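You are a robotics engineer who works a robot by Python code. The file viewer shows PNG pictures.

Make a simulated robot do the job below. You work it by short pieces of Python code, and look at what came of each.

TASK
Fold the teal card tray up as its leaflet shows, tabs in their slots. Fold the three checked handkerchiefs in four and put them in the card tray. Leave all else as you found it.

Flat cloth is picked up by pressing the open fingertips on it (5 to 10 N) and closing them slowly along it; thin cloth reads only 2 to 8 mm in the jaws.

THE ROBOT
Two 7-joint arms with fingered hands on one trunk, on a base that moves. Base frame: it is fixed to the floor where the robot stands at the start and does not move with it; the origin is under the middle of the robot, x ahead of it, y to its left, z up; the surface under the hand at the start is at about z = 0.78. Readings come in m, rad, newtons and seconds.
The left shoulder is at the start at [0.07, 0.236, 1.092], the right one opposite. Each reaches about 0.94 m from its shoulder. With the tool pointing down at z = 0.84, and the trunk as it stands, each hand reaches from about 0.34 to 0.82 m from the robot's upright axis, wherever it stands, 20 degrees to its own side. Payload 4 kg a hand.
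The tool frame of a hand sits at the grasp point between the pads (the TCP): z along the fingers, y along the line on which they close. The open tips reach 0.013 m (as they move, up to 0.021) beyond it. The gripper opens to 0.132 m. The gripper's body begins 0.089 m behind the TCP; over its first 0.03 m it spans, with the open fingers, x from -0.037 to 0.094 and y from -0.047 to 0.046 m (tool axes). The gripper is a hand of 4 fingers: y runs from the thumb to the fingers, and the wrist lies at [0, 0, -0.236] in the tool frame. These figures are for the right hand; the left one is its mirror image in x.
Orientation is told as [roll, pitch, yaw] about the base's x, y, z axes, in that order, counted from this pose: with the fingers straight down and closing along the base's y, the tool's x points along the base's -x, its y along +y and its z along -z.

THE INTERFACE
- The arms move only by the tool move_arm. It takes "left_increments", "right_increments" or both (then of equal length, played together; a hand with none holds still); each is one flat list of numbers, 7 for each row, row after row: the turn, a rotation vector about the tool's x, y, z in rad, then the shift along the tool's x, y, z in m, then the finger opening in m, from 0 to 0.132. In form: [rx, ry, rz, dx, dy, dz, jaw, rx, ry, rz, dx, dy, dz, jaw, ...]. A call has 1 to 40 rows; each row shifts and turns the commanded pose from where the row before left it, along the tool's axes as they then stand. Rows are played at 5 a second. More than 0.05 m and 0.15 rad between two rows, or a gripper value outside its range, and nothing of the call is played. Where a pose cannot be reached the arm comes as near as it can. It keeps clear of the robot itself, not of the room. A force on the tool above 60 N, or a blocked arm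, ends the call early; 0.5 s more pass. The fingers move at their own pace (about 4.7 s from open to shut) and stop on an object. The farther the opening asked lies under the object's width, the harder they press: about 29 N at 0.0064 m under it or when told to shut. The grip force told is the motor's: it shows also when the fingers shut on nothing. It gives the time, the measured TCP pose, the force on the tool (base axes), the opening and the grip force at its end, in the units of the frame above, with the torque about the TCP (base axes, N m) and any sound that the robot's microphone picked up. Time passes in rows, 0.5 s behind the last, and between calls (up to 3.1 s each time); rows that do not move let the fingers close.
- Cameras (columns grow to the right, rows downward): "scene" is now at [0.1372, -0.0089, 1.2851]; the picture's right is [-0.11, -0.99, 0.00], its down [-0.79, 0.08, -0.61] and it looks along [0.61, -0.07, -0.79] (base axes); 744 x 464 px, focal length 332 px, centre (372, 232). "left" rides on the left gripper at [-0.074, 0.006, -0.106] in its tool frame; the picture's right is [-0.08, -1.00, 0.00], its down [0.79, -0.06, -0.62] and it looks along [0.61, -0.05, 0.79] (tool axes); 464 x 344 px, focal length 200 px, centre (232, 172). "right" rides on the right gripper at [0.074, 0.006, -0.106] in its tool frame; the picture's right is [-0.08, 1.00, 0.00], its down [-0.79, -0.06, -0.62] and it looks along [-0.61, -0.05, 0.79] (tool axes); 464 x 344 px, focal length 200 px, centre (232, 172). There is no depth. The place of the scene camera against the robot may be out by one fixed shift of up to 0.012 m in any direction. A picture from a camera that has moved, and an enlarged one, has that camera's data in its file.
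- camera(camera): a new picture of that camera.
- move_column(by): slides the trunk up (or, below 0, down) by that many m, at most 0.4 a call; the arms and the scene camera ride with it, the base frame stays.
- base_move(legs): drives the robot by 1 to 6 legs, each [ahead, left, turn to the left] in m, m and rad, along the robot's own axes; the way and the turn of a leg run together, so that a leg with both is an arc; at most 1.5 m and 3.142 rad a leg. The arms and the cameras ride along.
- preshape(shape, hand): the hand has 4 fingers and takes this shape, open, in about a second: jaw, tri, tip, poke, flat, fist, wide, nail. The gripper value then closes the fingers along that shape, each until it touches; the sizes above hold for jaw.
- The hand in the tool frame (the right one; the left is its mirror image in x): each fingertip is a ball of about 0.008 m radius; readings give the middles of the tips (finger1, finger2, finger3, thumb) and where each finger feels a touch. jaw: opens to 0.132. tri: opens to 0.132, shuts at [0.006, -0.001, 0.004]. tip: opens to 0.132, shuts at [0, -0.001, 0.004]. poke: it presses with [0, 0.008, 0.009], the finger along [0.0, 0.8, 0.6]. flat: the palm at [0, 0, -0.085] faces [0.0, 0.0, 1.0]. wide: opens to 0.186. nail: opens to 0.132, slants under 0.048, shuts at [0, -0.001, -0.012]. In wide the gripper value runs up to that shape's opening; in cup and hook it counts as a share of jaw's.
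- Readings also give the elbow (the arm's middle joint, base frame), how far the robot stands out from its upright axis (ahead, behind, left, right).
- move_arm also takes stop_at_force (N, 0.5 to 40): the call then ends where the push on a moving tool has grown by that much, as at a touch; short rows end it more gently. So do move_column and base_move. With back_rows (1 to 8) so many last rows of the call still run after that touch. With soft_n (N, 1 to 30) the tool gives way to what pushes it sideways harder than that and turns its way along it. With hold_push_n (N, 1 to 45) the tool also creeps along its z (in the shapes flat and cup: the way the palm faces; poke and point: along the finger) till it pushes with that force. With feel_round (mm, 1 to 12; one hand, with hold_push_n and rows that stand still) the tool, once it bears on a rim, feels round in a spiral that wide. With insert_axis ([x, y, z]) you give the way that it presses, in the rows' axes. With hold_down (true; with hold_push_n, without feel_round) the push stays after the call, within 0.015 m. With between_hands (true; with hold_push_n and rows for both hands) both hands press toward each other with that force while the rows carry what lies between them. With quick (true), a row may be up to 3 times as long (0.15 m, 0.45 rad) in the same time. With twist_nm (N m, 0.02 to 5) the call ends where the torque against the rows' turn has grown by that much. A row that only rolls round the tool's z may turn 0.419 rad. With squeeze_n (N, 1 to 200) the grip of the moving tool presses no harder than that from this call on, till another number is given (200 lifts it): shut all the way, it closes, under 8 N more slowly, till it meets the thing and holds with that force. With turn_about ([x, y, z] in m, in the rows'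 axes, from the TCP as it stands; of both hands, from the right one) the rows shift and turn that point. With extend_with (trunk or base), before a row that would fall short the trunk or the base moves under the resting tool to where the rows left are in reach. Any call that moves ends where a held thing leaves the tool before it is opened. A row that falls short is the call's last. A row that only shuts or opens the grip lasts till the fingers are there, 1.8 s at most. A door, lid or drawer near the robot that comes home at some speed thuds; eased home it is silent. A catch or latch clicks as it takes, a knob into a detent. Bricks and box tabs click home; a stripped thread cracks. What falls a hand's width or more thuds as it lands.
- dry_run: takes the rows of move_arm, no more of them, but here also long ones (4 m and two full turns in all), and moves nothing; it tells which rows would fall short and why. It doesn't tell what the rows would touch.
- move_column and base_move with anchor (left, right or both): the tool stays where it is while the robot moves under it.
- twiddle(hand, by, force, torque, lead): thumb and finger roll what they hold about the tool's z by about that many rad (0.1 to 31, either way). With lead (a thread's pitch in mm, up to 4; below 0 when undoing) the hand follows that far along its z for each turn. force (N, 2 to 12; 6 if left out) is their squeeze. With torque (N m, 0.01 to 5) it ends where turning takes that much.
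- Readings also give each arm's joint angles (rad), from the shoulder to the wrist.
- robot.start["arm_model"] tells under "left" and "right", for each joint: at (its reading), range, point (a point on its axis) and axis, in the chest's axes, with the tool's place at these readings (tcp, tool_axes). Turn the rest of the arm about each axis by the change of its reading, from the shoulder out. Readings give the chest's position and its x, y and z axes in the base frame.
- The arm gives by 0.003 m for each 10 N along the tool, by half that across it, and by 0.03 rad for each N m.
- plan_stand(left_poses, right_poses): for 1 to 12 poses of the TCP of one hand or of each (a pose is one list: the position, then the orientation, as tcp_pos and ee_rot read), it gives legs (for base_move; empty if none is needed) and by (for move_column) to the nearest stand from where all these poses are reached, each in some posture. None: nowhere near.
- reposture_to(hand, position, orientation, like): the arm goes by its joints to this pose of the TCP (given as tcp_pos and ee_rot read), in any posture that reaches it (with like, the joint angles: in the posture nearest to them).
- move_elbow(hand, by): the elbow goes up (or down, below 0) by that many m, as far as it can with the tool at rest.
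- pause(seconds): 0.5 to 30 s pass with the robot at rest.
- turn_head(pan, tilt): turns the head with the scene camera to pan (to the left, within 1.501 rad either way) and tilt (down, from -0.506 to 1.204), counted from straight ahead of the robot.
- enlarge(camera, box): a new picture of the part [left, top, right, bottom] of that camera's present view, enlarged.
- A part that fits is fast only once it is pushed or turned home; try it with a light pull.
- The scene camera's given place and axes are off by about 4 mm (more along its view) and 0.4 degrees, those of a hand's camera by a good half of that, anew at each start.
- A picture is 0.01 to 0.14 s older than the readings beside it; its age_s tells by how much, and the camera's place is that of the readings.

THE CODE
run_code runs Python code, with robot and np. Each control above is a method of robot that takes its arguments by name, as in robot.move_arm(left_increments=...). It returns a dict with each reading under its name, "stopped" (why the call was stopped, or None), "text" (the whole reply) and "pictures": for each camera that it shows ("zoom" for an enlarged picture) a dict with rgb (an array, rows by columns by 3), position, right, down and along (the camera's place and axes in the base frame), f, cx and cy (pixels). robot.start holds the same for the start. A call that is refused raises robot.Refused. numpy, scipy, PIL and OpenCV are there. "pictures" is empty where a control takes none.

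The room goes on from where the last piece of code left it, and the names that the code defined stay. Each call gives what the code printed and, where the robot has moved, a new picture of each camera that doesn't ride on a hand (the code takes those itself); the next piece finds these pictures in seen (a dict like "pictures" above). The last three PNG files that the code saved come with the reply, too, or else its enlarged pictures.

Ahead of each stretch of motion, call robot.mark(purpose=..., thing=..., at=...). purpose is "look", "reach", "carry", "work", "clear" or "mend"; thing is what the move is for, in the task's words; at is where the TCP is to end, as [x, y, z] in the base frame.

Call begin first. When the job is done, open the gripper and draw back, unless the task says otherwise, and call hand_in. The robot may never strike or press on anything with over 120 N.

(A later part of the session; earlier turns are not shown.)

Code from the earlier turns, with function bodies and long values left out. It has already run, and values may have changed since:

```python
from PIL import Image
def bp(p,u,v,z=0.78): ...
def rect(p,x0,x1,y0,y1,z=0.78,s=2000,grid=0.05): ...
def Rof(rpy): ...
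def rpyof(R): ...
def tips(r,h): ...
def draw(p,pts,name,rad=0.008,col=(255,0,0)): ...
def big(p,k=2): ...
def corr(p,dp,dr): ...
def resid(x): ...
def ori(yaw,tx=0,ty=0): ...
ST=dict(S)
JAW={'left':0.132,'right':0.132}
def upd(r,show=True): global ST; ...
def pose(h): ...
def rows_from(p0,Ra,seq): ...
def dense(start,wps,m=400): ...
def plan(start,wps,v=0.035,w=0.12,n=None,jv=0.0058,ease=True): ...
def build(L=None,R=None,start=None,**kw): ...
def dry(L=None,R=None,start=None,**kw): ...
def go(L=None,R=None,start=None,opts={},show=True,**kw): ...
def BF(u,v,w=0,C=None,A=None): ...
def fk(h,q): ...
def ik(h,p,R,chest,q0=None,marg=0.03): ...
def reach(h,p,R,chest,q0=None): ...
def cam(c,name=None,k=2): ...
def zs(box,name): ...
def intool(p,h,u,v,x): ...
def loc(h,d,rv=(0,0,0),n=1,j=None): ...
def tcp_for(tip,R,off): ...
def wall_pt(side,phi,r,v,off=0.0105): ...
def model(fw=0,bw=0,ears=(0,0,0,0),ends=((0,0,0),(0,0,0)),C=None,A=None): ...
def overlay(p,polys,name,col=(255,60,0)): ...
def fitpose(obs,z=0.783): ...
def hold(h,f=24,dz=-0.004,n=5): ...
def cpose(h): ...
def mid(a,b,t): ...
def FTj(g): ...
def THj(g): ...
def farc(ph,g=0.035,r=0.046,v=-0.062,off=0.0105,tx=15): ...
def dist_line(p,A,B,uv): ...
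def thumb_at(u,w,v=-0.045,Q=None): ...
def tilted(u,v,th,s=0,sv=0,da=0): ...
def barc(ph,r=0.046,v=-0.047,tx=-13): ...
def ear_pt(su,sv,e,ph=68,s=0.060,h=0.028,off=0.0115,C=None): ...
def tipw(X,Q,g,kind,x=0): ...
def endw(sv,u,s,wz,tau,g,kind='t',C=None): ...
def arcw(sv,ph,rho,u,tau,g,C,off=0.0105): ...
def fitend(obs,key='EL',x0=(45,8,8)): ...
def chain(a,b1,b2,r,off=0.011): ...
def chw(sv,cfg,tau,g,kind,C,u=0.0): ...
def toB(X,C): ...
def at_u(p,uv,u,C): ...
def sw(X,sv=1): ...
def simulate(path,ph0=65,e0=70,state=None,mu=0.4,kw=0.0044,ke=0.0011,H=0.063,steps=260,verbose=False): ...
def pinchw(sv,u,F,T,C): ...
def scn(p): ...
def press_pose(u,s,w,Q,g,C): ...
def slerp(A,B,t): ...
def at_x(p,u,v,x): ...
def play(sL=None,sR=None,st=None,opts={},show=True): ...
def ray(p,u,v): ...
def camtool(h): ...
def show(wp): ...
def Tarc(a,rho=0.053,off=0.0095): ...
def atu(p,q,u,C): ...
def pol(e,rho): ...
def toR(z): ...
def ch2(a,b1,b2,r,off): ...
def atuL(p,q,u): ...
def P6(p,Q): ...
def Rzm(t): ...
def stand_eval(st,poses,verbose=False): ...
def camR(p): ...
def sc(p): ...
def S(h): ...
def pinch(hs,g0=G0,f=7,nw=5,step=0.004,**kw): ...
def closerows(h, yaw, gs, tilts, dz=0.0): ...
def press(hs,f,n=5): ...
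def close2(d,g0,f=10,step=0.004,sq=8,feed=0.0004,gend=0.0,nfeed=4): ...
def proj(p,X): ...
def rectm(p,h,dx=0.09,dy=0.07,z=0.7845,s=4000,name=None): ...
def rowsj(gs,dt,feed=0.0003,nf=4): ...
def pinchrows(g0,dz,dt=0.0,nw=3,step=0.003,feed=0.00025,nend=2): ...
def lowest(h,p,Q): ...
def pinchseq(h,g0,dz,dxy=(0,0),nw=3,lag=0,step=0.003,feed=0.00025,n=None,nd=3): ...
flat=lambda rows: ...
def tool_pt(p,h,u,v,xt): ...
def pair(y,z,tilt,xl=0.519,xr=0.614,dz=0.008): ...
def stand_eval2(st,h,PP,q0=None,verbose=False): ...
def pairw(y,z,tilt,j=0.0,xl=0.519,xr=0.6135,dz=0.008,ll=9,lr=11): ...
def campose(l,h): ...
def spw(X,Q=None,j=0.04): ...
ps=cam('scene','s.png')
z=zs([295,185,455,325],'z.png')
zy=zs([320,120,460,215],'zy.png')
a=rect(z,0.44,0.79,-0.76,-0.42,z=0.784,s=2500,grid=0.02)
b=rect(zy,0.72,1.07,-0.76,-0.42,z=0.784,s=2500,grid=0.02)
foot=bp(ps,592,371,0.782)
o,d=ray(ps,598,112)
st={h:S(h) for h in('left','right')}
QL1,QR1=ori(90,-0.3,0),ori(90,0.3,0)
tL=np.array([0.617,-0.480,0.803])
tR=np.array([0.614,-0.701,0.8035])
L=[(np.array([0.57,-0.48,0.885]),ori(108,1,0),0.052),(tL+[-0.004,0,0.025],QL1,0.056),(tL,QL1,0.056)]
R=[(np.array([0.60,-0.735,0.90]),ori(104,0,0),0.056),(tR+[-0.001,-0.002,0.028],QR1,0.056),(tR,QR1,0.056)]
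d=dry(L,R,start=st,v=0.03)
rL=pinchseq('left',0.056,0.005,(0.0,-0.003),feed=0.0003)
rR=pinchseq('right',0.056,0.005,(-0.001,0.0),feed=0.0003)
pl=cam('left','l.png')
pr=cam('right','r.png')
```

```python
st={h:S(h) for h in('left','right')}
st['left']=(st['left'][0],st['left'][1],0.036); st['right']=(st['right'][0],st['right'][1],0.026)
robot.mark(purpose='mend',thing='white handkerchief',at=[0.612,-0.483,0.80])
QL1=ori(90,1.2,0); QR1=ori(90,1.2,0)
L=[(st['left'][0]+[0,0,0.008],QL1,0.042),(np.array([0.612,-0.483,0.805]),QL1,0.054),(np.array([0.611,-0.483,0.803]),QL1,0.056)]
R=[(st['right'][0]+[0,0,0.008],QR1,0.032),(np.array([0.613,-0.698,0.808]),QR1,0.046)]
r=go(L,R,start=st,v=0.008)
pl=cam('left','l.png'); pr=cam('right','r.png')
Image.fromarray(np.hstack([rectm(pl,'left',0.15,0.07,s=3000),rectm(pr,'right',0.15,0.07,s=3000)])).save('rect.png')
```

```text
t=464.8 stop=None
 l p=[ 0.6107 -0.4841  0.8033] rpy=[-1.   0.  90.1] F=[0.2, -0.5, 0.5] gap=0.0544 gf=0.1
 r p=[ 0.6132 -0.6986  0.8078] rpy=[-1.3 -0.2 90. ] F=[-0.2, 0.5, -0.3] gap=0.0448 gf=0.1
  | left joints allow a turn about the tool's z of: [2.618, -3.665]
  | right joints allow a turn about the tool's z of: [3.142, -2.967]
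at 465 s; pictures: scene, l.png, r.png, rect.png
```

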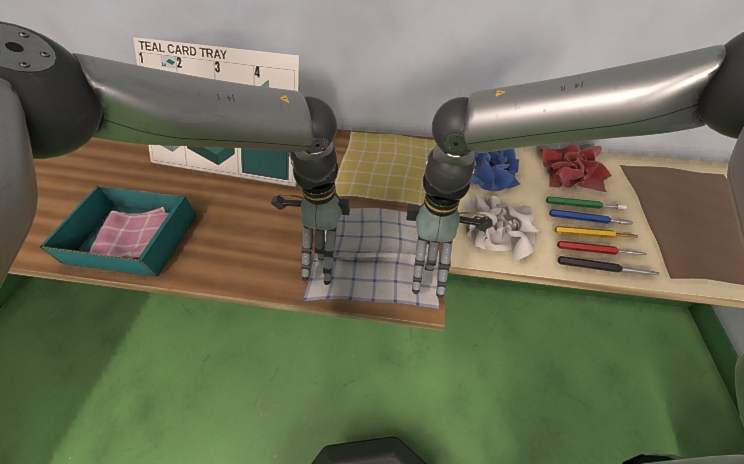

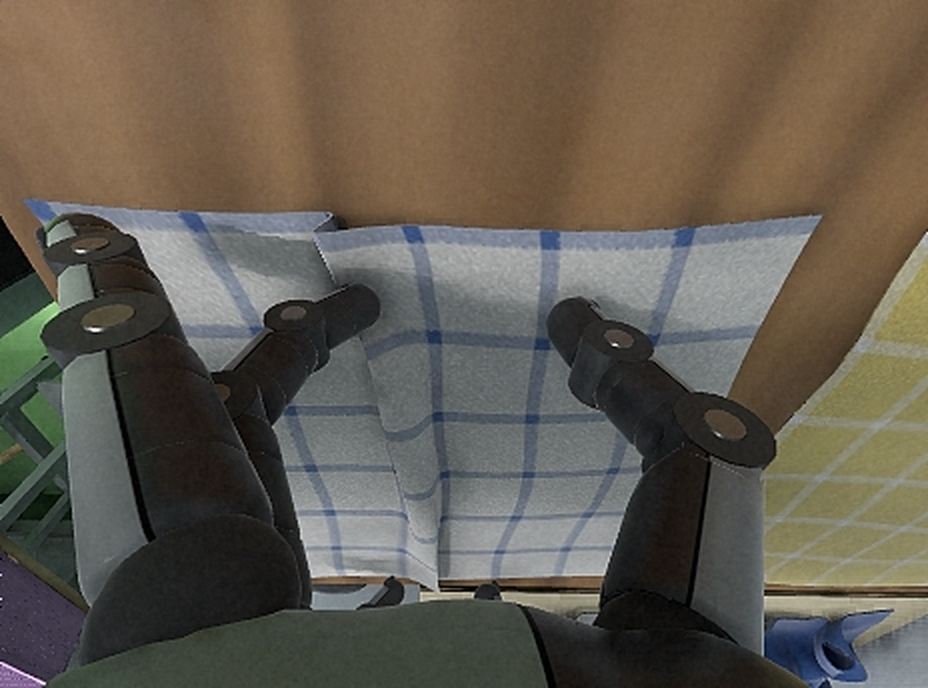

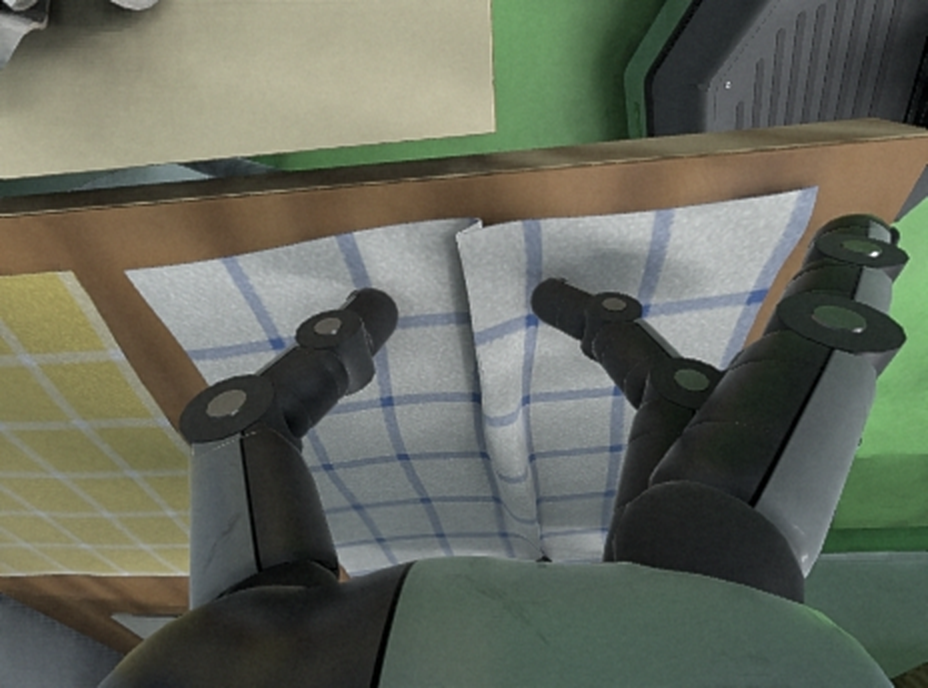

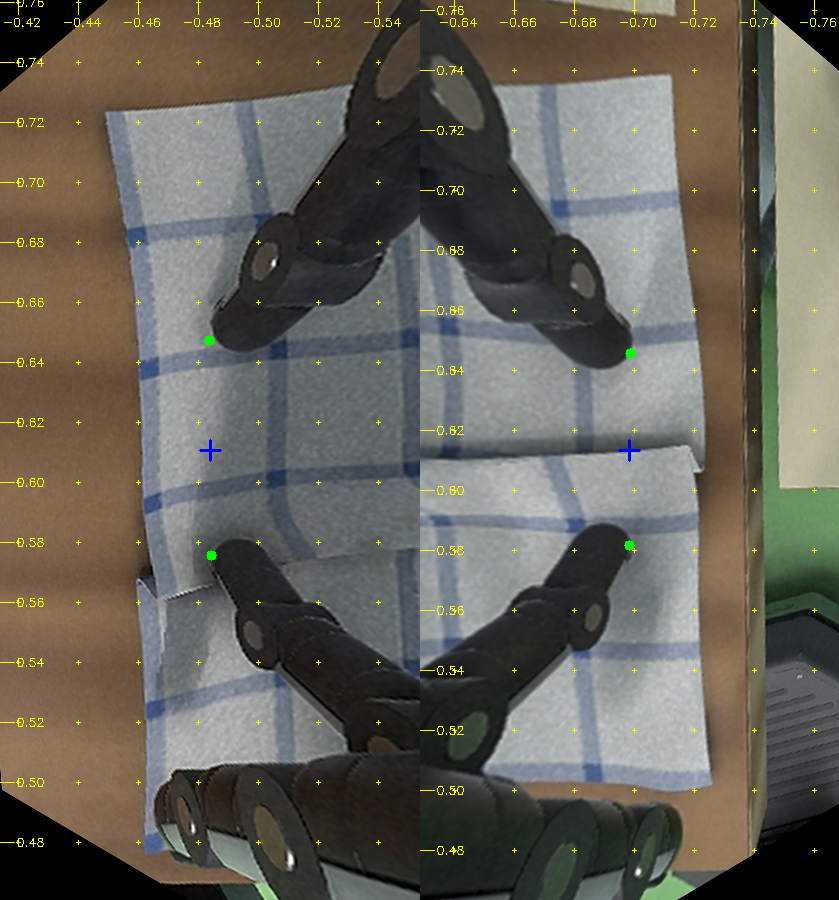

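```python
st={h:S(h) for h in('left','right')}
QR1=ori(90,0.5,0)
r=go([(st['left'][0]+[0,0,0.016],st['left'][1],0.056)],[(np.array([0.6155,-0.698,0.806]),QR1,0.030)],start=st,v=0.01,show=False)
robot.mark(purpose='work',thing='white handkerchief',at=[0.6155,-0.698,0.796])
rR=pinchseq('right',0.030,0.007,(0,0),nw=2,feed=0.0004)
r=upd(robot.move_arm(right_increments=flat(rR),hold_push_n=9,squeeze_n=8)); JAW['right']=0.0
print(ST['right_fingertips'])
pl=cam('left','l.png'); pr=cam('right','r.png')
Image.fromarray(np.hstack([rectm(pl,'left',0.15,0.07,s=3000),rectm(pr,'right',0.15,0.07,s=3000)])).save('rect.png')
```

```text
t=471.3 stop=None
 l p=[ 0.6107 -0.4832  0.819 ] rpy=[-1.   0.  90.1] F=[0.4, -0.4, 0.5] gap=0.0544 gf=0.0
 r p=[ 0.6181 -0.6985  0.7945] rpy=[-0.7  0.  89.9] F=[2.2, 0.7, 8.5] gap=0.0116 gf=8.0
  | right_touch: [-, -, -, [-0.0021, -0.0113, 0.0096]]
  | right joints allow a turn about the tool's z of: [3.316, -2.967]
[[0.0232, 0.0786, 0.0027], [-0.0004, 0.0028, 0.0011], [-0.023, 0.0791, 0.0033], [0.0002, -0.0118, 0.0012]]
at 471 s; pictures: scene, l.png, r.png, rect.png
```

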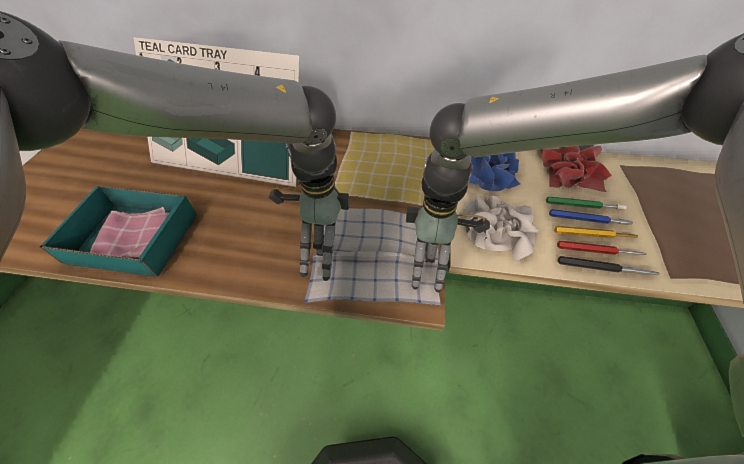

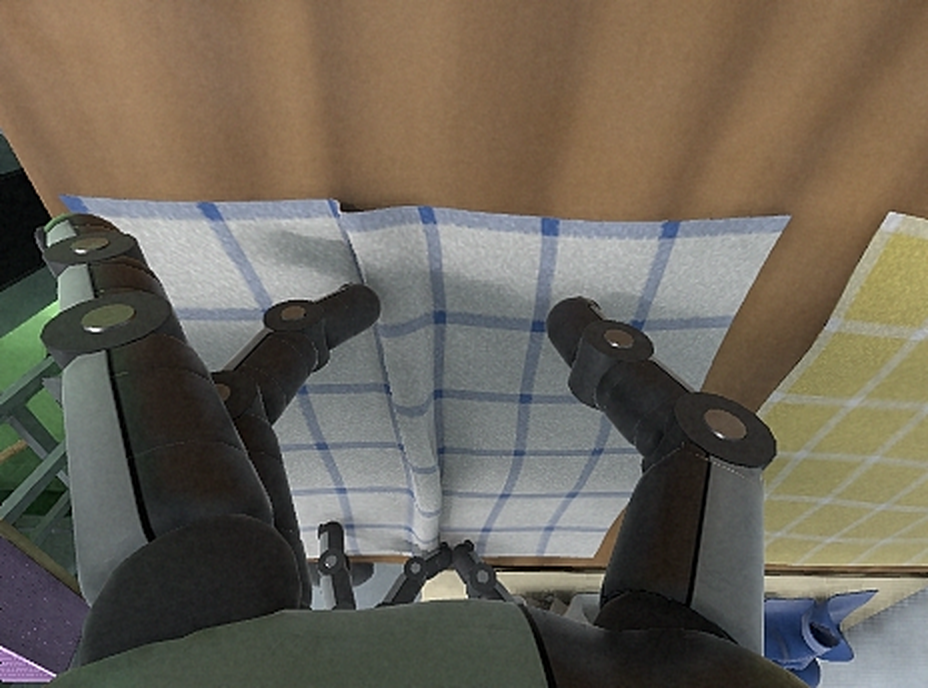

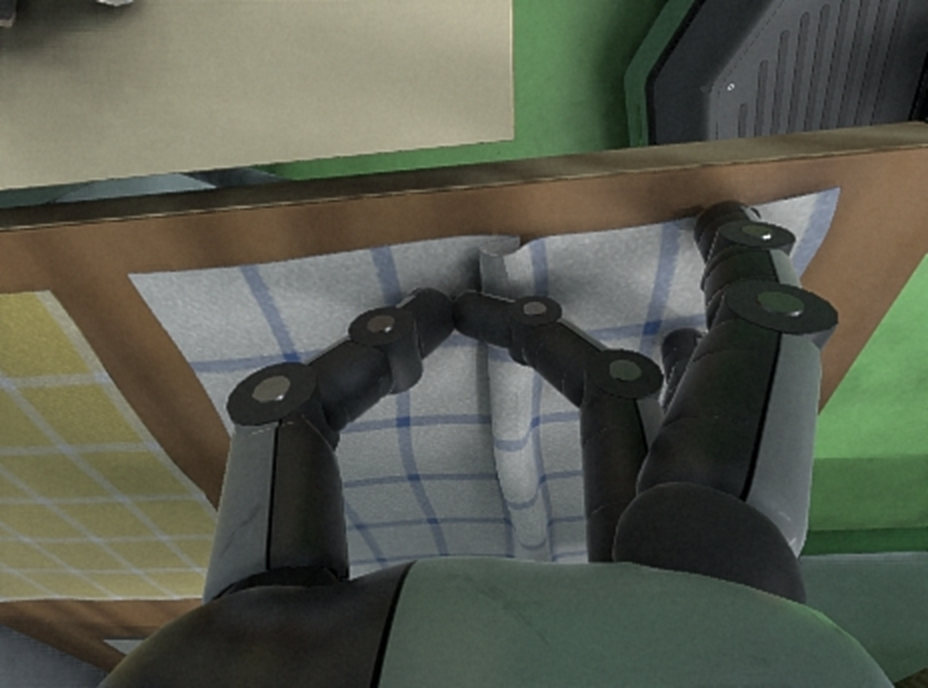

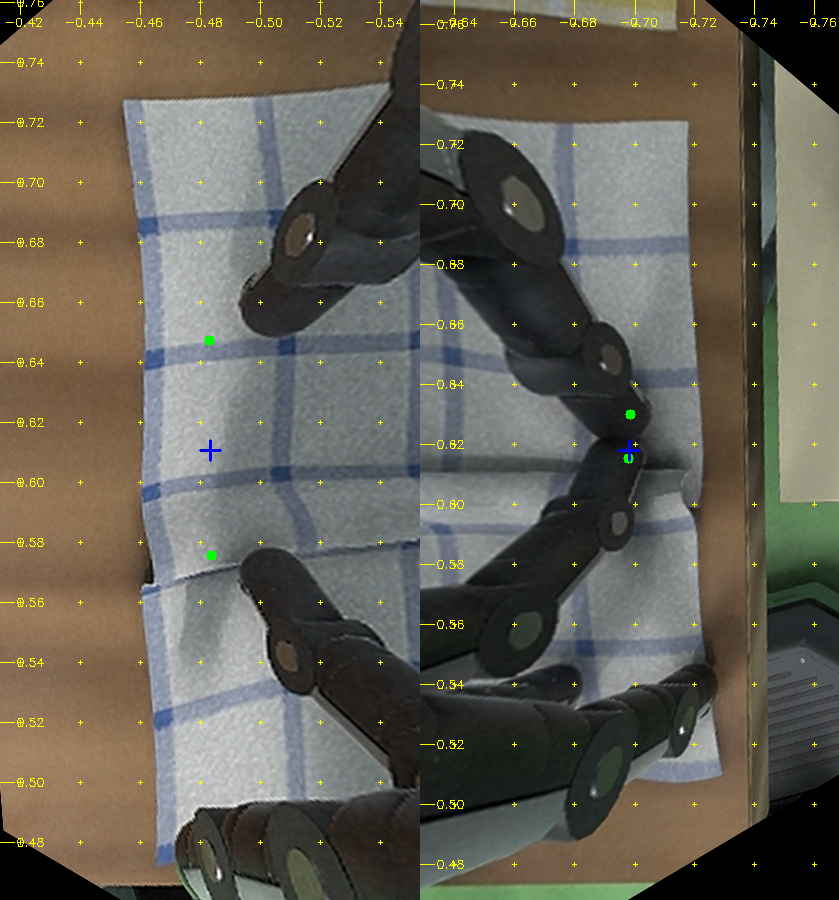

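```python
def chk(stand,LP,RP,verbose=False):
    return stand_eval2(stand,'left',[P6(*x[:2]) for x in LP],verbose=verbose),stand_eval2(stand,'right',[P6(*x[:2]) for x in RP],verbose=verbose)
V=lambda *a: np.array(a,float)
seqs={}
seqs['sand1']=([(V(0.49,-0.48,0.80),ori(90,35,0)),(V(0.455,-0.48,0.78),ori(90,35,0)),(V(0.47,-0.48,0.92),ori(90,20,0)),(V(0.52,-0.48,1.06),ori(110,0,0)),(V(0.46,-0.53,1.06),ori(180,0,0)),(V(0.452,-0.67,0.92),ori(180,0,0)),(V(0.452,-0.55,0.805),ori(180,0,-15))],
               [(V(0.49,-0.70,0.80),ori(90,35,0)),(V(0.455,-0.70,0.78),ori(90,35,0)),(V(0.47,-0.70,0.92),ori(90,20,0)),(V(0.59,-0.69,1.06),ori(110,0,0)),(V(0.68,-0.53,1.06),ori(180,0,0)),(V(0.682,-0.67,0.92),ori(180,0,0)),(V(0.682,-0.55,0.805),ori(180,0,-15))])
seqs['sand2']=([(V(0.455,-0.555,0.78),ori(90,35,-10)),(V(0.50,-0.555,1.06),ori(110,5,-8)),(V(0.517,-0.56,1.12),ori(180,9,0))],
               [(V(0.455,-0.65,0.78),ori(90,35,10)),(V(0.53,-0.645,1.06),ori(110,0,8)),(V(0.612,-0.56,1.12),ori(180,-10,0))])
for cz in (1.195,1.30):
  for bx,by,th in ((0.055,-0.6565,15),(-0.03,-0.68,15),(0.0,-0.62,5)):
    print(cz,bx,by,th,[chk((bx,by,th,cz),*seqs[k]) for k in seqs])
print(ST['trunk travel left (down, up)'])
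```

```text
1.195 0.055 -0.6565 15 [((0.0001, 0.03, 4), (0.0932, 0.03, 4)), ((0.0, 0.03, 4), (0.0001, 0.03, 4))]
1.195 -0.03 -0.68 15 [((0.0, 0.03, 4), (0.4124, 0.03, 2)), ((0.0, 0.03, 4), (0.2365, 0.03, 2))]
1.195 0.0 -0.62 5 [((0.0, 0.03, 4), (0.3513, 0.03, 1)), ((0.0, 0.03, 4), (0.1516, 0.03, 2))]
1.3 0.055 -0.6565 15 [((0.0001, 0.082, 4), (0.1124, 0.03, 4)), ((0.0, 0.054, 2), (0.0, 0.03, 4))]
1.3 -0.03 -0.68 15 [((0.0001, 0.065, 4), (0.5454, 0.03, 2)), ((0.0001, 0.133, 4), (0.0599, 0.03, 2))]
1.3 0.0 -0.62 5 [((0.0001, 0.046, 4), (0.4759, 0.03, 1)), ((0.0, 0.116, 2), (0.0001, 0.03, 2))]
[-0.674, 0.266]
at 471 s; pictures: none, as the robot has not moved
```

```python
print(chk((0.055,-0.6565,15,1.195),*seqs['sand1'],verbose=True))
print(chk((0.055,-0.6565,15,1.30),*seqs['sand1'],verbose=True))
```

```text
left [ 0.49 -0.48  0.8 ] 0.0 [ 1.75  0.29 -2.26  2.22 -0.92 -0.83 -0.05] 0.29 3
   left [ 0.455 -0.48   0.78 ] 0.0 [ 1.68  0.26 -2.3   2.27 -0.97 -0.94  0.05] 0.24 3
   left [ 0.47 -0.48  0.92] 0.0 [ 2.01  0.41 -1.97  2.29 -1.15 -0.18  0.01] 0.22 3
   left [ 0.52 -0.48  1.06] 0.0 [ 2.17  0.29 -1.83  1.72 -1.41  0.56 -0.09] 0.05 4
   left [ 0.46 -0.53  1.06] 0.0 [ 2.14  0.28 -1.67  1.92 -1.44  0.54  1.39] 0.03 4
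   left [ 0.452 -0.67   0.92 ] 0.0 [ 1.9  -0.12 -1.76  1.76 -1.28  0.28  1.63] 0.19 4
   left [ 0.452 -0.55   0.805] 0.0001 [ 1.64  0.39 -1.95  1.97 -0.97 -0.    1.28] 0.5 4
   right [ 0.49 -0.7   0.8 ] 0.0 [ 1.75  0.05 -2.36  2.37 -1.44 -0.74  1.12] 0.03 4
   right [ 0.455 -0.7    0.78 ] 0.0 [ 1.72 -0.18 -2.46  2.39 -1.44 -0.74  1.38] 0.03 4
   right [ 0.47 -0.7   0.92] 0.0932 [ 1.96  0.48 -1.89  2.48 -1.44 -0.12  0.67] 0.03 3
   right [ 0.59 -0.69  1.06] 0.0 [ 2.24  0.56 -1.96  1.81 -1.44  0.54 -0.48] 0.03 4
   right [ 0.68 -0.53  1.06] 0.0 [ 2.2  -0.09 -2.35  1.04 -1.17  0.95 -1.81] 0.21 2
   right [ 0.682 -0.67   0.92 ] 0.0 [ 2.1   0.32 -2.39  1.52 -0.96  0.53 -1.73] 0.18 2
   right [ 0.682 -0.55   0.805] 0.0001 [ 1.63 -0.32 -2.54  0.63 -1.24  0.72 -1.91] 0.03 2
((0.0001, 0.03, 4), (0.0932, 0.03, 4))
   left [ 0.49 -0.48  0.8 ] 0.0001 [ 1.5   0.29 -2.37  2.   -0.57 -0.96 -0.4 ] 0.19 2
   left [ 0.455 -0.48   0.78 ] 0.0 [ 1.45  0.28 -2.44  2.03 -0.5  -1.05 -0.42] 0.12 2
   left [ 0.47 -0.48  0.92] 0.0001 [ 1.79  0.35 -2.12  2.19 -1.03 -0.44 -0.08] 0.33 3
   left [ 0.52 -0.48  1.06] 0.0 [ 1.98  0.3  -1.89  1.79 -1.3   0.35 -0.01] 0.16 4
   left [ 0.46 -0.53  1.06] 0.0 [ 1.91  0.27 -1.72  1.98 -1.38  0.28  1.45] 0.08 4
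   left [ 0.452 -0.67   0.92 ] 0.0 [ 1.66 -0.16 -1.87  1.68 -1.25  0.06  1.57] 0.22 4
   left [ 0.452 -0.55   0.805] 0.0001 [ 1.41  0.35 -2.01  1.78 -0.88 -0.13  1.1 ] 0.56 2
   right [ 0.49 -0.7   0.8 ] 0.0 [ 1.4   0.17 -2.36  2.08 -1.42 -1.01  0.87] 0.05 4
   right [ 0.455 -0.7    0.78 ] 0.0 [ 1.38 -0.04 -2.51  2.07 -1.44 -0.97  1.14] 0.03 4
   right [ 0.47 -0.7   0.92] 0.0 [ 1.78  0.38 -2.16  2.4  -1.29 -0.5   0.67] 0.12 3
   right [ 0.59 -0.69  1.06] 0.0 [ 2.05  0.58 -2.01  1.88 -1.3   0.33 -0.4 ] 0.17 4
   right [ 0.68 -0.53  1.06] 0.0001 [ 2.06 -0.04 -2.36  1.17 -0.99  0.75 -1.65] 0.21 2
   right [ 0.682 -0.67   0.92 ] 0.0 [ 1.92  0.28 -2.47  1.46 -0.8   0.41 -1.69] 0.1 2
   right [ 0.682 -0.55   0.805] 0.1124 [ 1.35 -0.35 -2.54  0.36 -1.18  0.59 -1.98] 0.03 2
((0.0001, 0.082, 4), (0.1124, 0.03, 4))
at 471 s; pictures: none, as the robot has not moved
```

```python
seq1=([(V(0.50,-0.48,0.79),ori(90,35,0)),(V(0.44,-0.48,0.77),ori(90,35,0)),(V(0.48,-0.48,0.92),ori(90,12,0)),(V(0.52,-0.49,1.05),ori(110,0,0)),(V(0.452,-0.57,1.05),ori(180,0,0)),(V(0.452,-0.72,0.92),ori(180,0,0)),(V(0.452,-0.58,0.805),ori(180,0,-12))],
      [(V(0.50,-0.70,0.79),ori(90,35,0)),(V(0.44,-0.70,0.77),ori(90,35,0)),(V(0.48,-0.70,0.92),ori(90,12,0)),(V(0.59,-0.70,1.05),ori(110,0,0)),(V(0.682,-0.57,1.05),ori(180,0,0)),(V(0.682,-0.72,0.92),ori(180,0,0)),(V(0.682,-0.58,0.805),ori(180,0,-12))])
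seq2=([(V(0.44,-0.595,0.77),ori(90,35,-10)),(V(0.49,-0.595,0.92),ori(100,12,-10)),(V(0.517,-0.60,1.11),ori(180,9,0))],
      [(V(0.44,-0.69,0.77),ori(90,35,10)),(V(0.505,-0.69,0.92),ori(100,12,10)),(V(0.612,-0.60,1.11),ori(180,-10,0))])
import itertools
out=[]
for cz,bx,by,th in itertools.product((1.195,1.27),(0.055,0.0,-0.04),(-0.6565,-0.61),(15,7)):
    a=chk((bx,by,th,cz),*seq1); b=chk((bx,by,th,cz),*seq2)
    if max(a[0][0],a[1][0],b[0][0],b[1][0])<0.01: print(cz,bx,by,th,a,b)
```

```text
1.195 0.055 -0.61 7 ((0.0, 0.03, 4), (0.0001, 0.03, 4)) ((0.0, 0.03, 4), (0.0002, 0.03, 4))
1.27 0.055 -0.61 7 ((0.0001, 0.03, 4), (0.0001, 0.03, 4)) ((0.0, 0.03, 4), (0.0001, 0.042, 2))
at 471 s; pictures: none, as the robot has not moved
```

```python
st={h:S(h) for h in('left','right')}
st['right']=(st['right'][0],st['right'][1],0.0)
pre=([(V(0.58,-0.48,0.84),ori(90,10,0))],[(V(0.58,-0.70,0.84),ori(90,10,0))])
J=lambda s,j=0.03:[(p,Q,j) for p,Q in s]
d=dry(J(pre[0]+seq1[0]),J(pre[1]+seq1[1]),start=st,v=0.04)
d=dry(J(pre[0]+seq2[0]),J(pre[1]+seq2[1]),start=st,v=0.04)
ps_=robot.plan_stand(left_poses=[P6(*x) for x in seq1[0]+seq2[0]],right_poses=[P6(*x) for x in seq1[1]+seq2[1]]); print(ps_['text'])
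```

```text
42 rows: every row is in reach
left fingertips at the last pose, as now bent (base frame): [[0.429, -0.676, 0.834], [0.452, -0.616, 0.807], [0.475, -0.678, 0.837], [0.452, -0.545, 0.793]]
right fingertips at the last pose, as now bent (base frame): [[0.703, -0.657, 0.817], [0.68, -0.583, 0.803], [0.657, -0.658, 0.818], [0.679, -0.568, 0.8]]
29 rows: every row is in reach
left fingertips at the last pose, as now bent (base frame): [[0.493, -0.7, 1.115], [0.518, -0.636, 1.104], [0.538, -0.703, 1.125], [0.518, -0.564, 1.105]]
right fingertips at the last pose, as now bent (base frame): [[0.632, -0.676, 1.103], [0.61, -0.601, 1.108], [0.587, -0.677, 1.111], [0.61, -0.586, 1.108]]
legs: []
by: 0.0
at 471 s; pictures: scene
```

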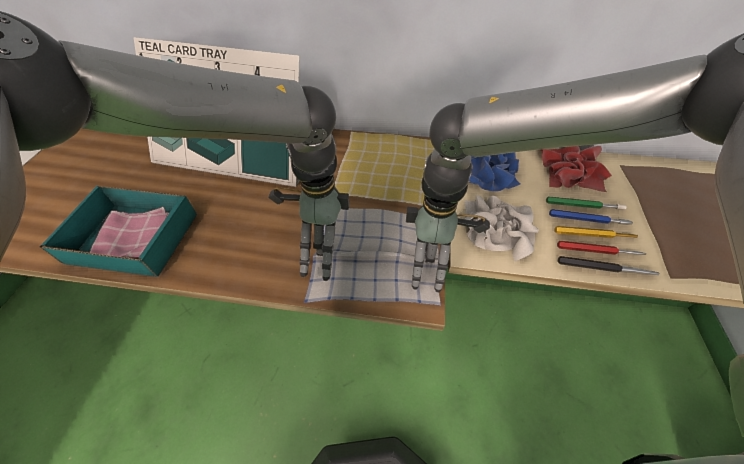

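```python
J56={}
for nm,uv in [('td',(315,330)),('tm',(212,408)),('fd',(627,305)),('fm',(697,380))]:
    J56[nm]=tool_pt(pr,'right',*uv,0.010)[1:]; print(nm,J56[nm].round(4))
J0={'td':V(-0.0227,-0.0122),'tm':V(-0.0441,-0.0377),'fd':V(0.0227,-0.0097),'fm':V(0.038,-0.0386)}
for g_ in (0,0.02,0.04,0.056,0.095): print(g_,THj(g_),FTj(g_))
def digits(p,Q,g):
    a=g/0.056; D={k:np.r_[0,J0[k]+(J56[k]-J0[k])*a] for k in J0}
    D['t']=np.array(THj(g)); D['f']=np.array(FTj(g))
    for s,x in (('1',0.023),('3',-0.023)):
        D['s'+s]=V(x,0.1025,-0.012); D['sd'+s]=V(x,0.0824,-0.0304); D['sm'+s]=V(x,0.062,-0.054)
    if g<0.003:
        for s,x in (('1',0.023),('3',-0.023)): D['sg'+s]=V(x,0.078,0.004)
    return {k:np.array(p)+Q@v for k,v in D.items()}
def table_clear(seq,xe=0.459,top=0.782,bot=0.755):
    worst={}
    for i,(p,Q,g) in enumerate(seq):
        for k,X in digits(p,Q,g).items():
            dx=max(xe-X[0],0); dz=max(X[2]-top,bot-X[2],0); d=np.hypot(dx,dz)-0.0105
            if k not in worst or d<worst[k][0]: worst[k]=(round(float(d),4),i)
    return sorted(worst.items(),key=lambda kv:kv[1][0])[:4]
print(tips(ST,'right'))
```

```text
td [-0.0415 -0.0146]
tm [-0.0571 -0.0433]
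fd [ 0.0465 -0.0122]
fm [ 0.0518 -0.0429]
0 [ 0.    -0.009  0.004] [0.    0.008 0.005]
0.02 [ 0.    -0.019  0.004] [0.    0.018 0.005]
0.04 [ 0.    -0.029  0.004] [0.    0.028 0.005]
0.056 [ 0.    -0.037  0.004] [0.    0.036 0.005]
0.095 [ 0.     -0.0565  0.004 ] [0.     0.0555 0.005 ]
[[ 0.5395 -0.7216  0.7908]
 [ 0.6153 -0.6981  0.7934]
 [ 0.5391 -0.6754  0.7902]
 [ 0.6299 -0.6987  0.7935]]
at 471 s; pictures: none, as the robot has not moved
```

```python
st={h:S(h) for h in('left','right')}
Q35=ori(90,35,0)
gL,gR=0.062,0.10
hL=tipw([0.502,-0.486,0.801],Q35,gL,'t'); hR=tipw([0.536,-0.707,0.802],Q35,gR,'t')
L=[(V(0.58,-0.484,0.835),ori(90,5,0),0.056),(V(0.50,-0.486,0.845),ori(90,22,0),0.06),(hL[0]+[-0.006,0,0.04],ori(90,33,0),gL),hL]
R=[(st['right'][0]+[0,0,0.014],ori(90,0.5,0),0.008),(V(0.60,-0.70,0.835),ori(90,3,0),0.025),(V(0.52,-0.705,0.85),ori(90,18,0),0.07),(hR[0]+[-0.008,0,0.06],ori(90,32,0),0.092),(hR[0]+[-0.004,0,0.025],Q35,gR),hR]
s_,sq=build(L,R,st,v=0.025)
for h in sq: print(h,len(sq[h]),table_clear(sq[h][3:]))
d=dry(L,R,start=st,v=0.025)
```

```text
left 21 [('t', (0.0085, 17)), ('f', (0.0106, 17)), ('td', (0.0259, 17)), ('fd', (0.0289, 17))]
right 21 [('t', (0.0095, 17)), ('f', (0.0119, 15)), ('td', (0.0247, 17)), ('fd', (0.0258, 17))]
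21 rows: every row is in reach
left fingertips at the last pose, as now bent (base frame): [[0.381, -0.463, 0.731], [0.442, -0.487, 0.757], [0.377, -0.509, 0.732], [0.5, -0.487, 0.799]]
right fingertips at the last pose, as now bent (base frame): [[0.421, -0.731, 0.724], [0.481, -0.707, 0.769], [0.42, -0.685, 0.724], [0.493, -0.707, 0.777]]
at 471 s; pictures: scene
```

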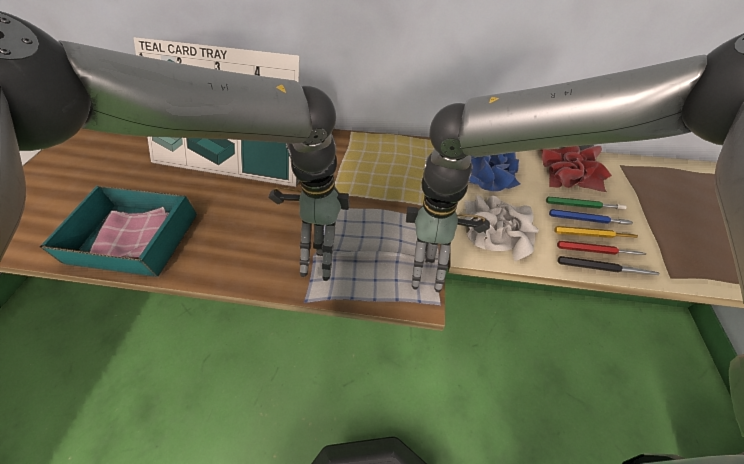

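```python
robot.mark(purpose='reach',thing='white handkerchief',at=[float(x) for x in hL[0]])
R1=R[:3]+[(hR[0]+[-0.008,0,0.065],ori(90,32,0),gR)]
r=go(L[:3],R1,start=st,v=0.025)
pl=cam('left','l.png'); pr=cam('right','r.png')
Image.fromarray(np.hstack([rect(pl,0.43,0.63,-0.55,-0.42,z=0.783,s=3500,grid=0.02),rect(pr,0.43,0.63,-0.77,-0.64,z=0.784,s=3500,grid=0.02)])).save('rect.png')
```

```text
t=476.6 stop=None
 l p=[ 0.4612 -0.486   0.821 ] rpy=[-32.8   0.1  89.9] F=[0.4, -0.3, 0.4] gap=0.0609 gf=0.0
 r p=[ 0.4755 -0.7062  0.837 ] rpy=[-31.8   0.1  90.1] F=[-0.1, -0.1, -0.3] gap=0.0994 gf=0.0
  | left joints allow a turn about the tool's z of: [3.142, -2.967]
  | right joints allow a turn about the tool's z of: [1.92, -4.014]
at 477 s; pictures: scene, l.png, r.png, rect.png
```

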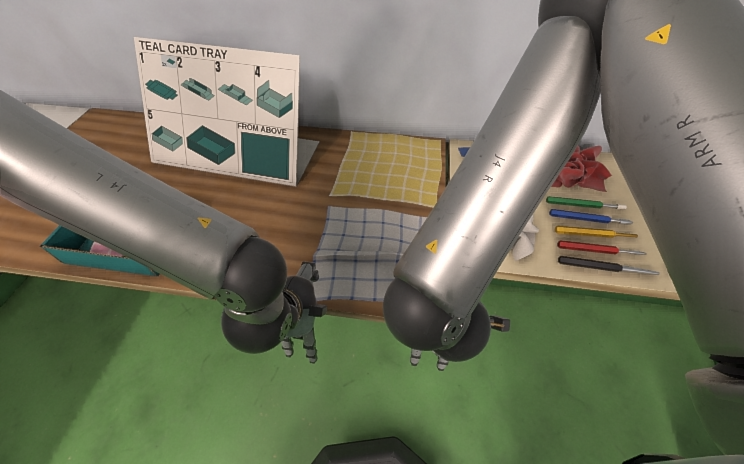

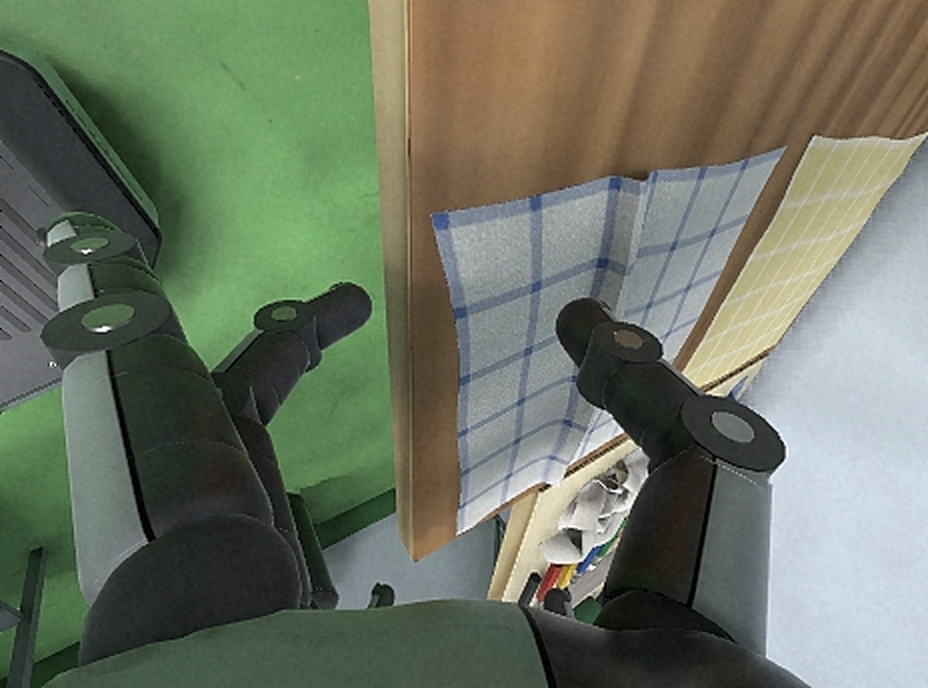

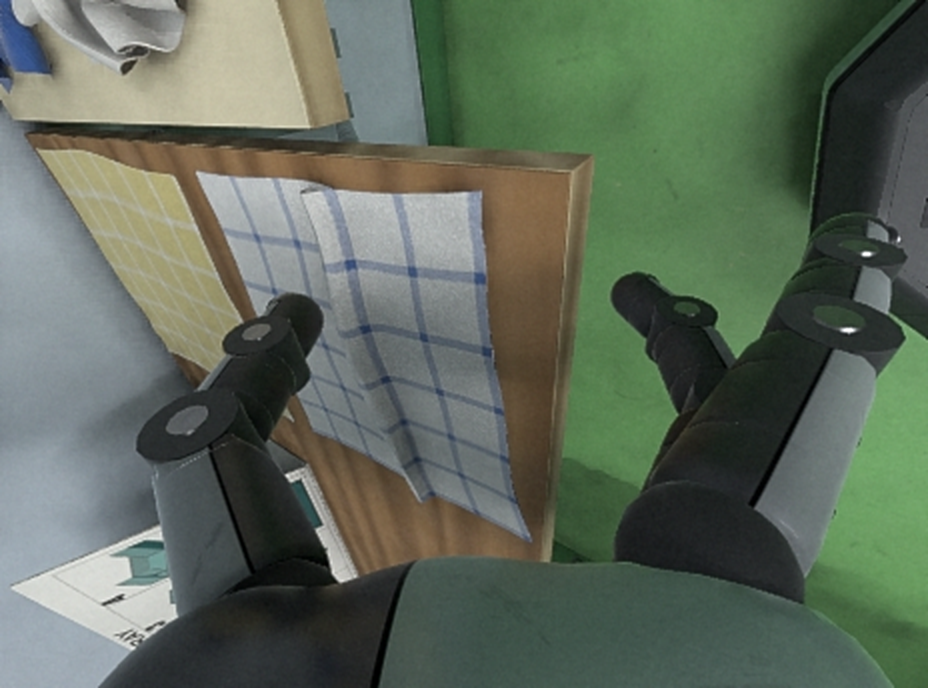

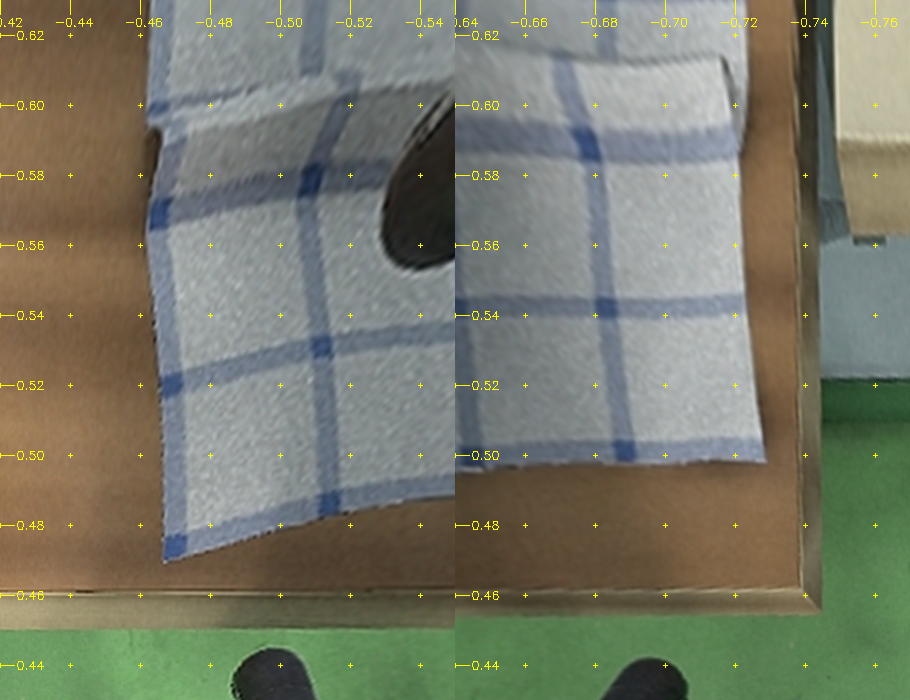

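```python
st={h:S(h) for h in('left','right')}
gL,gR=0.068,0.096
hL=tipw([0.509,-0.487,0.7975],Q35,gL,'t'); hR=tipw([0.531,-0.708,0.7985],Q35,gR,'t')
L=[(hL[0]+[-0.002,0,0.015],Q35,gL),hL]; R=[(hR[0]+[-0.002,0,0.02],Q35,gR),hR]
r=go(L,R,start=st,v=0.014)
for h in('left','right'): print(h,tips(ST,h)[[1,3]].round(4))
ax=[float(x) for x in Q35.T@V(0,0,-1)]
try:
    r=upd(robot.move_arm(left_increments=loc('left',[0,0,-0.003],n=1)+loc('left',[0,0,0],n=3),right_increments=loc('right',[0,0,-0.003],n=1)+loc('right',[0,0,0],n=3),hold_push_n=4,insert_axis=ax))
except robot.Refused as e: print('refused',e)
for h in('left','right'): print(h,tips(ST,h)[[1,3]].round(4))
pl=cam('left','l.png'); pr=cam('right','r.png')
```

```text
t=478.5 stop=None
 l p=[ 0.4722 -0.4876  0.7758] rpy=[-35.3  -0.2  90. ] F=[0.4, -0.3, 0.6] gap=0.0669 gf=0.0
 r p=[ 0.482  -0.7084  0.769 ] rpy=[-34.8   0.2  89.9] F=[-0.5, -0.1, -0.3] gap=0.0957 gf=0.0
  | left joints allow a turn about the tool's z of: [3.142, -3.491]
  | right joints allow a turn about the tool's z of: [1.745, -4.189]
left [[ 0.4412 -0.4872  0.7471]
 [ 0.5085 -0.4872  0.7984]]
right [[ 0.4407 -0.7084  0.7332]
 [ 0.5301 -0.7084  0.7983]]
t=479.7 stop=None
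 l p=[ 0.4713 -0.4867  0.7689] rpy=[-35.3  -0.2  89.9] F=[0.9, -0.9, 1.0] gap=0.0674 gf=0.2
 r p=[ 0.4821 -0.7084  0.7614] rpy=[-34.8   0.2  89.9] F=[-0.4, 0.2, -0.3] gap=0.0957 gf=0.0
  | left joints allow a turn about the tool's z of: [3.142, -6.283]
  | right joints allow a turn about the tool's z of: [1.745, -4.189]
left [[ 0.4403 -0.4863  0.7402]
 [ 0.5088 -0.4868  0.791 ]]
right [[ 0.4408 -0.7084  0.7256]
 [ 0.5302 -0.7084  0.7907]]
at 480 s; pictures: scene, l.png, r.png
```

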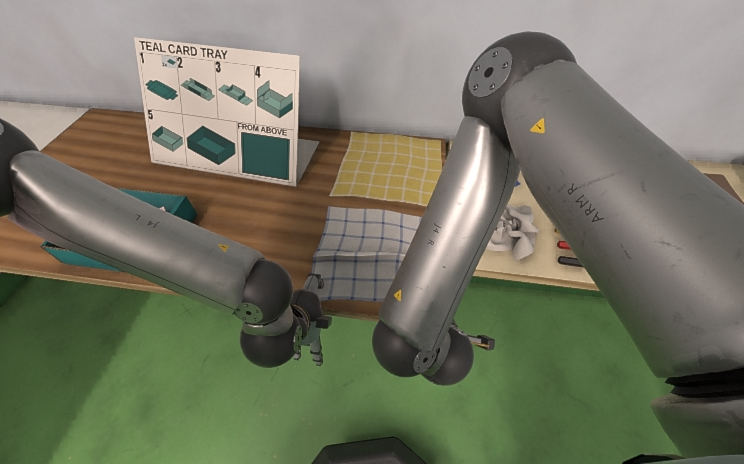

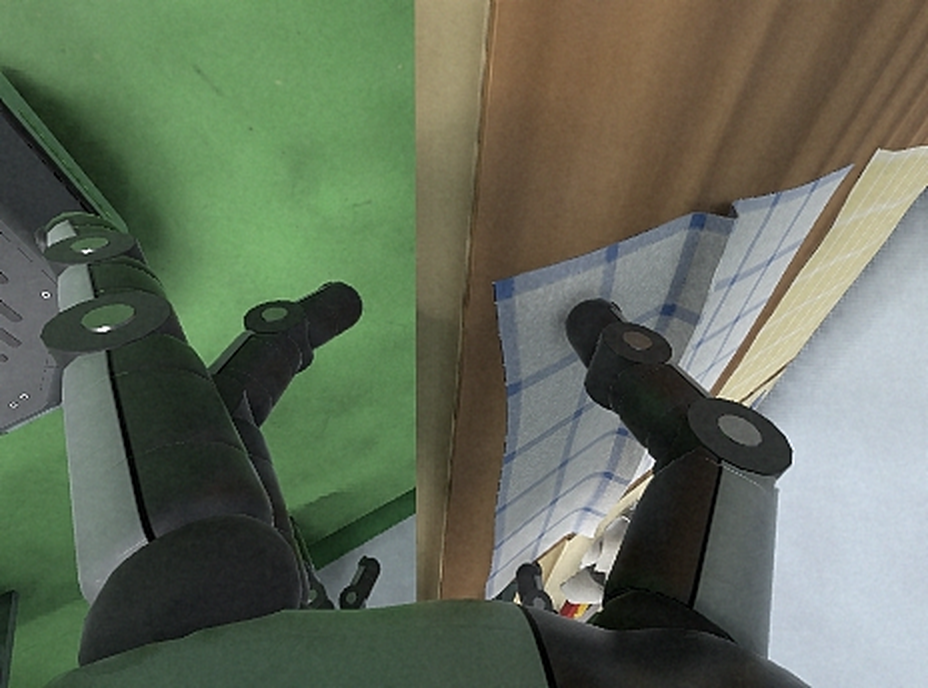

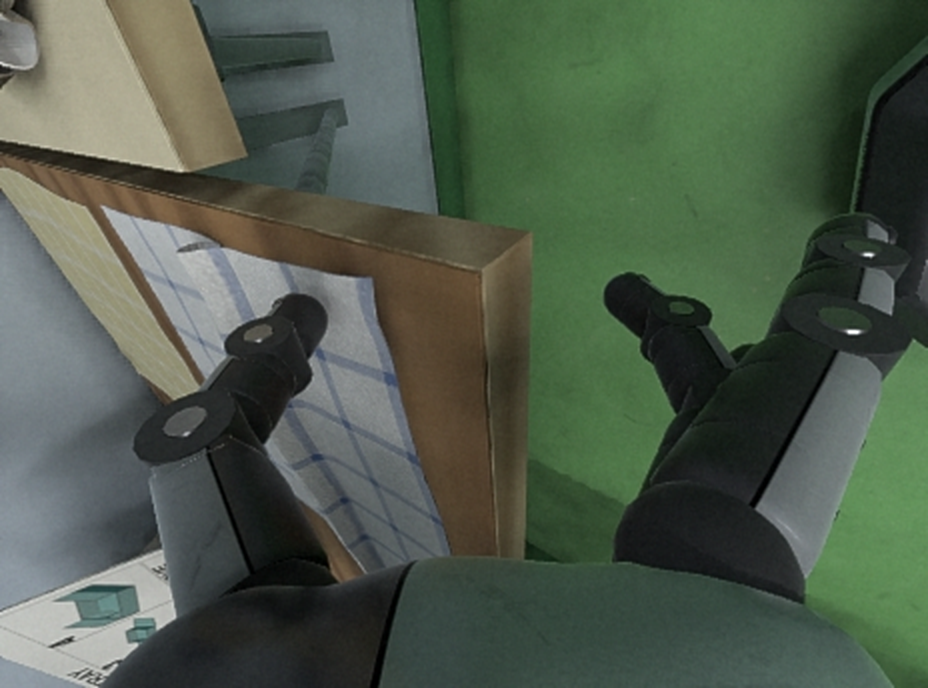

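```python
robot.mark(purpose='work',thing='white handkerchief',at=[0.429,-0.487,0.769])
dL=0.4665-tips(ST,'left')[3][0]; dR=0.467-tips(ST,'right')[3][0]
r=upd(robot.move_arm(left_increments=loc('left',[0,0,-0.0008],n=1)+loc('left',[0,0,0],n=2)+loc('left',[dL,0,0],n=8),right_increments=loc('right',[0,0,-0.0012],n=1)+loc('right',[0,0,0],n=2)+loc('right',[dR,0,0],n=8),hold_push_n=4,insert_axis=ax))
for h in('left','right'): print(h,tips(ST,h)[[1,3]].round(4))
pl=cam('left','l.png'); pr=cam('right','r.png')
```

```text
t=482.7 stop=stopped in row 11 (right hand): the arm was blocked (forearm on the robot's body); the commanded pose is now the measured one
 l p=[ 0.4305 -0.4869  0.7686] rpy=[-35.8  -0.1  89.8] F=[1.5, -0.5, 2.8] gap=0.0655 gf=0.1
 r p=[ 0.426  -0.7082  0.7596] rpy=[-36.3   0.2  89.3] F=[-0.5, -0.2, 2.5] gap=0.0954 gf=0.1
  | left joints allow a turn about the tool's z of: [3.316, -3.142]
  | right joints allow a turn about the tool's z of: [1.396, -4.538]
  | the right forearm leant on something, up to 63 N
  | hardest press of base, trunk or arm so far: 63 N
  | stops so far: 1
  | stopped in row 11 (right hand): the arm was blocked (forearm on the robot's body); the commanded pose is now the measured one
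left [[ 0.3997 -0.4865  0.7396]
 [ 0.4663 -0.4871  0.7909]]
right [[ 0.3857 -0.7077  0.7228]
 [ 0.4718 -0.7088  0.7886]]
at 483 s; hardest press of base, trunk or arm so far: 63 N; pictures: scene, l.png, r.png
```

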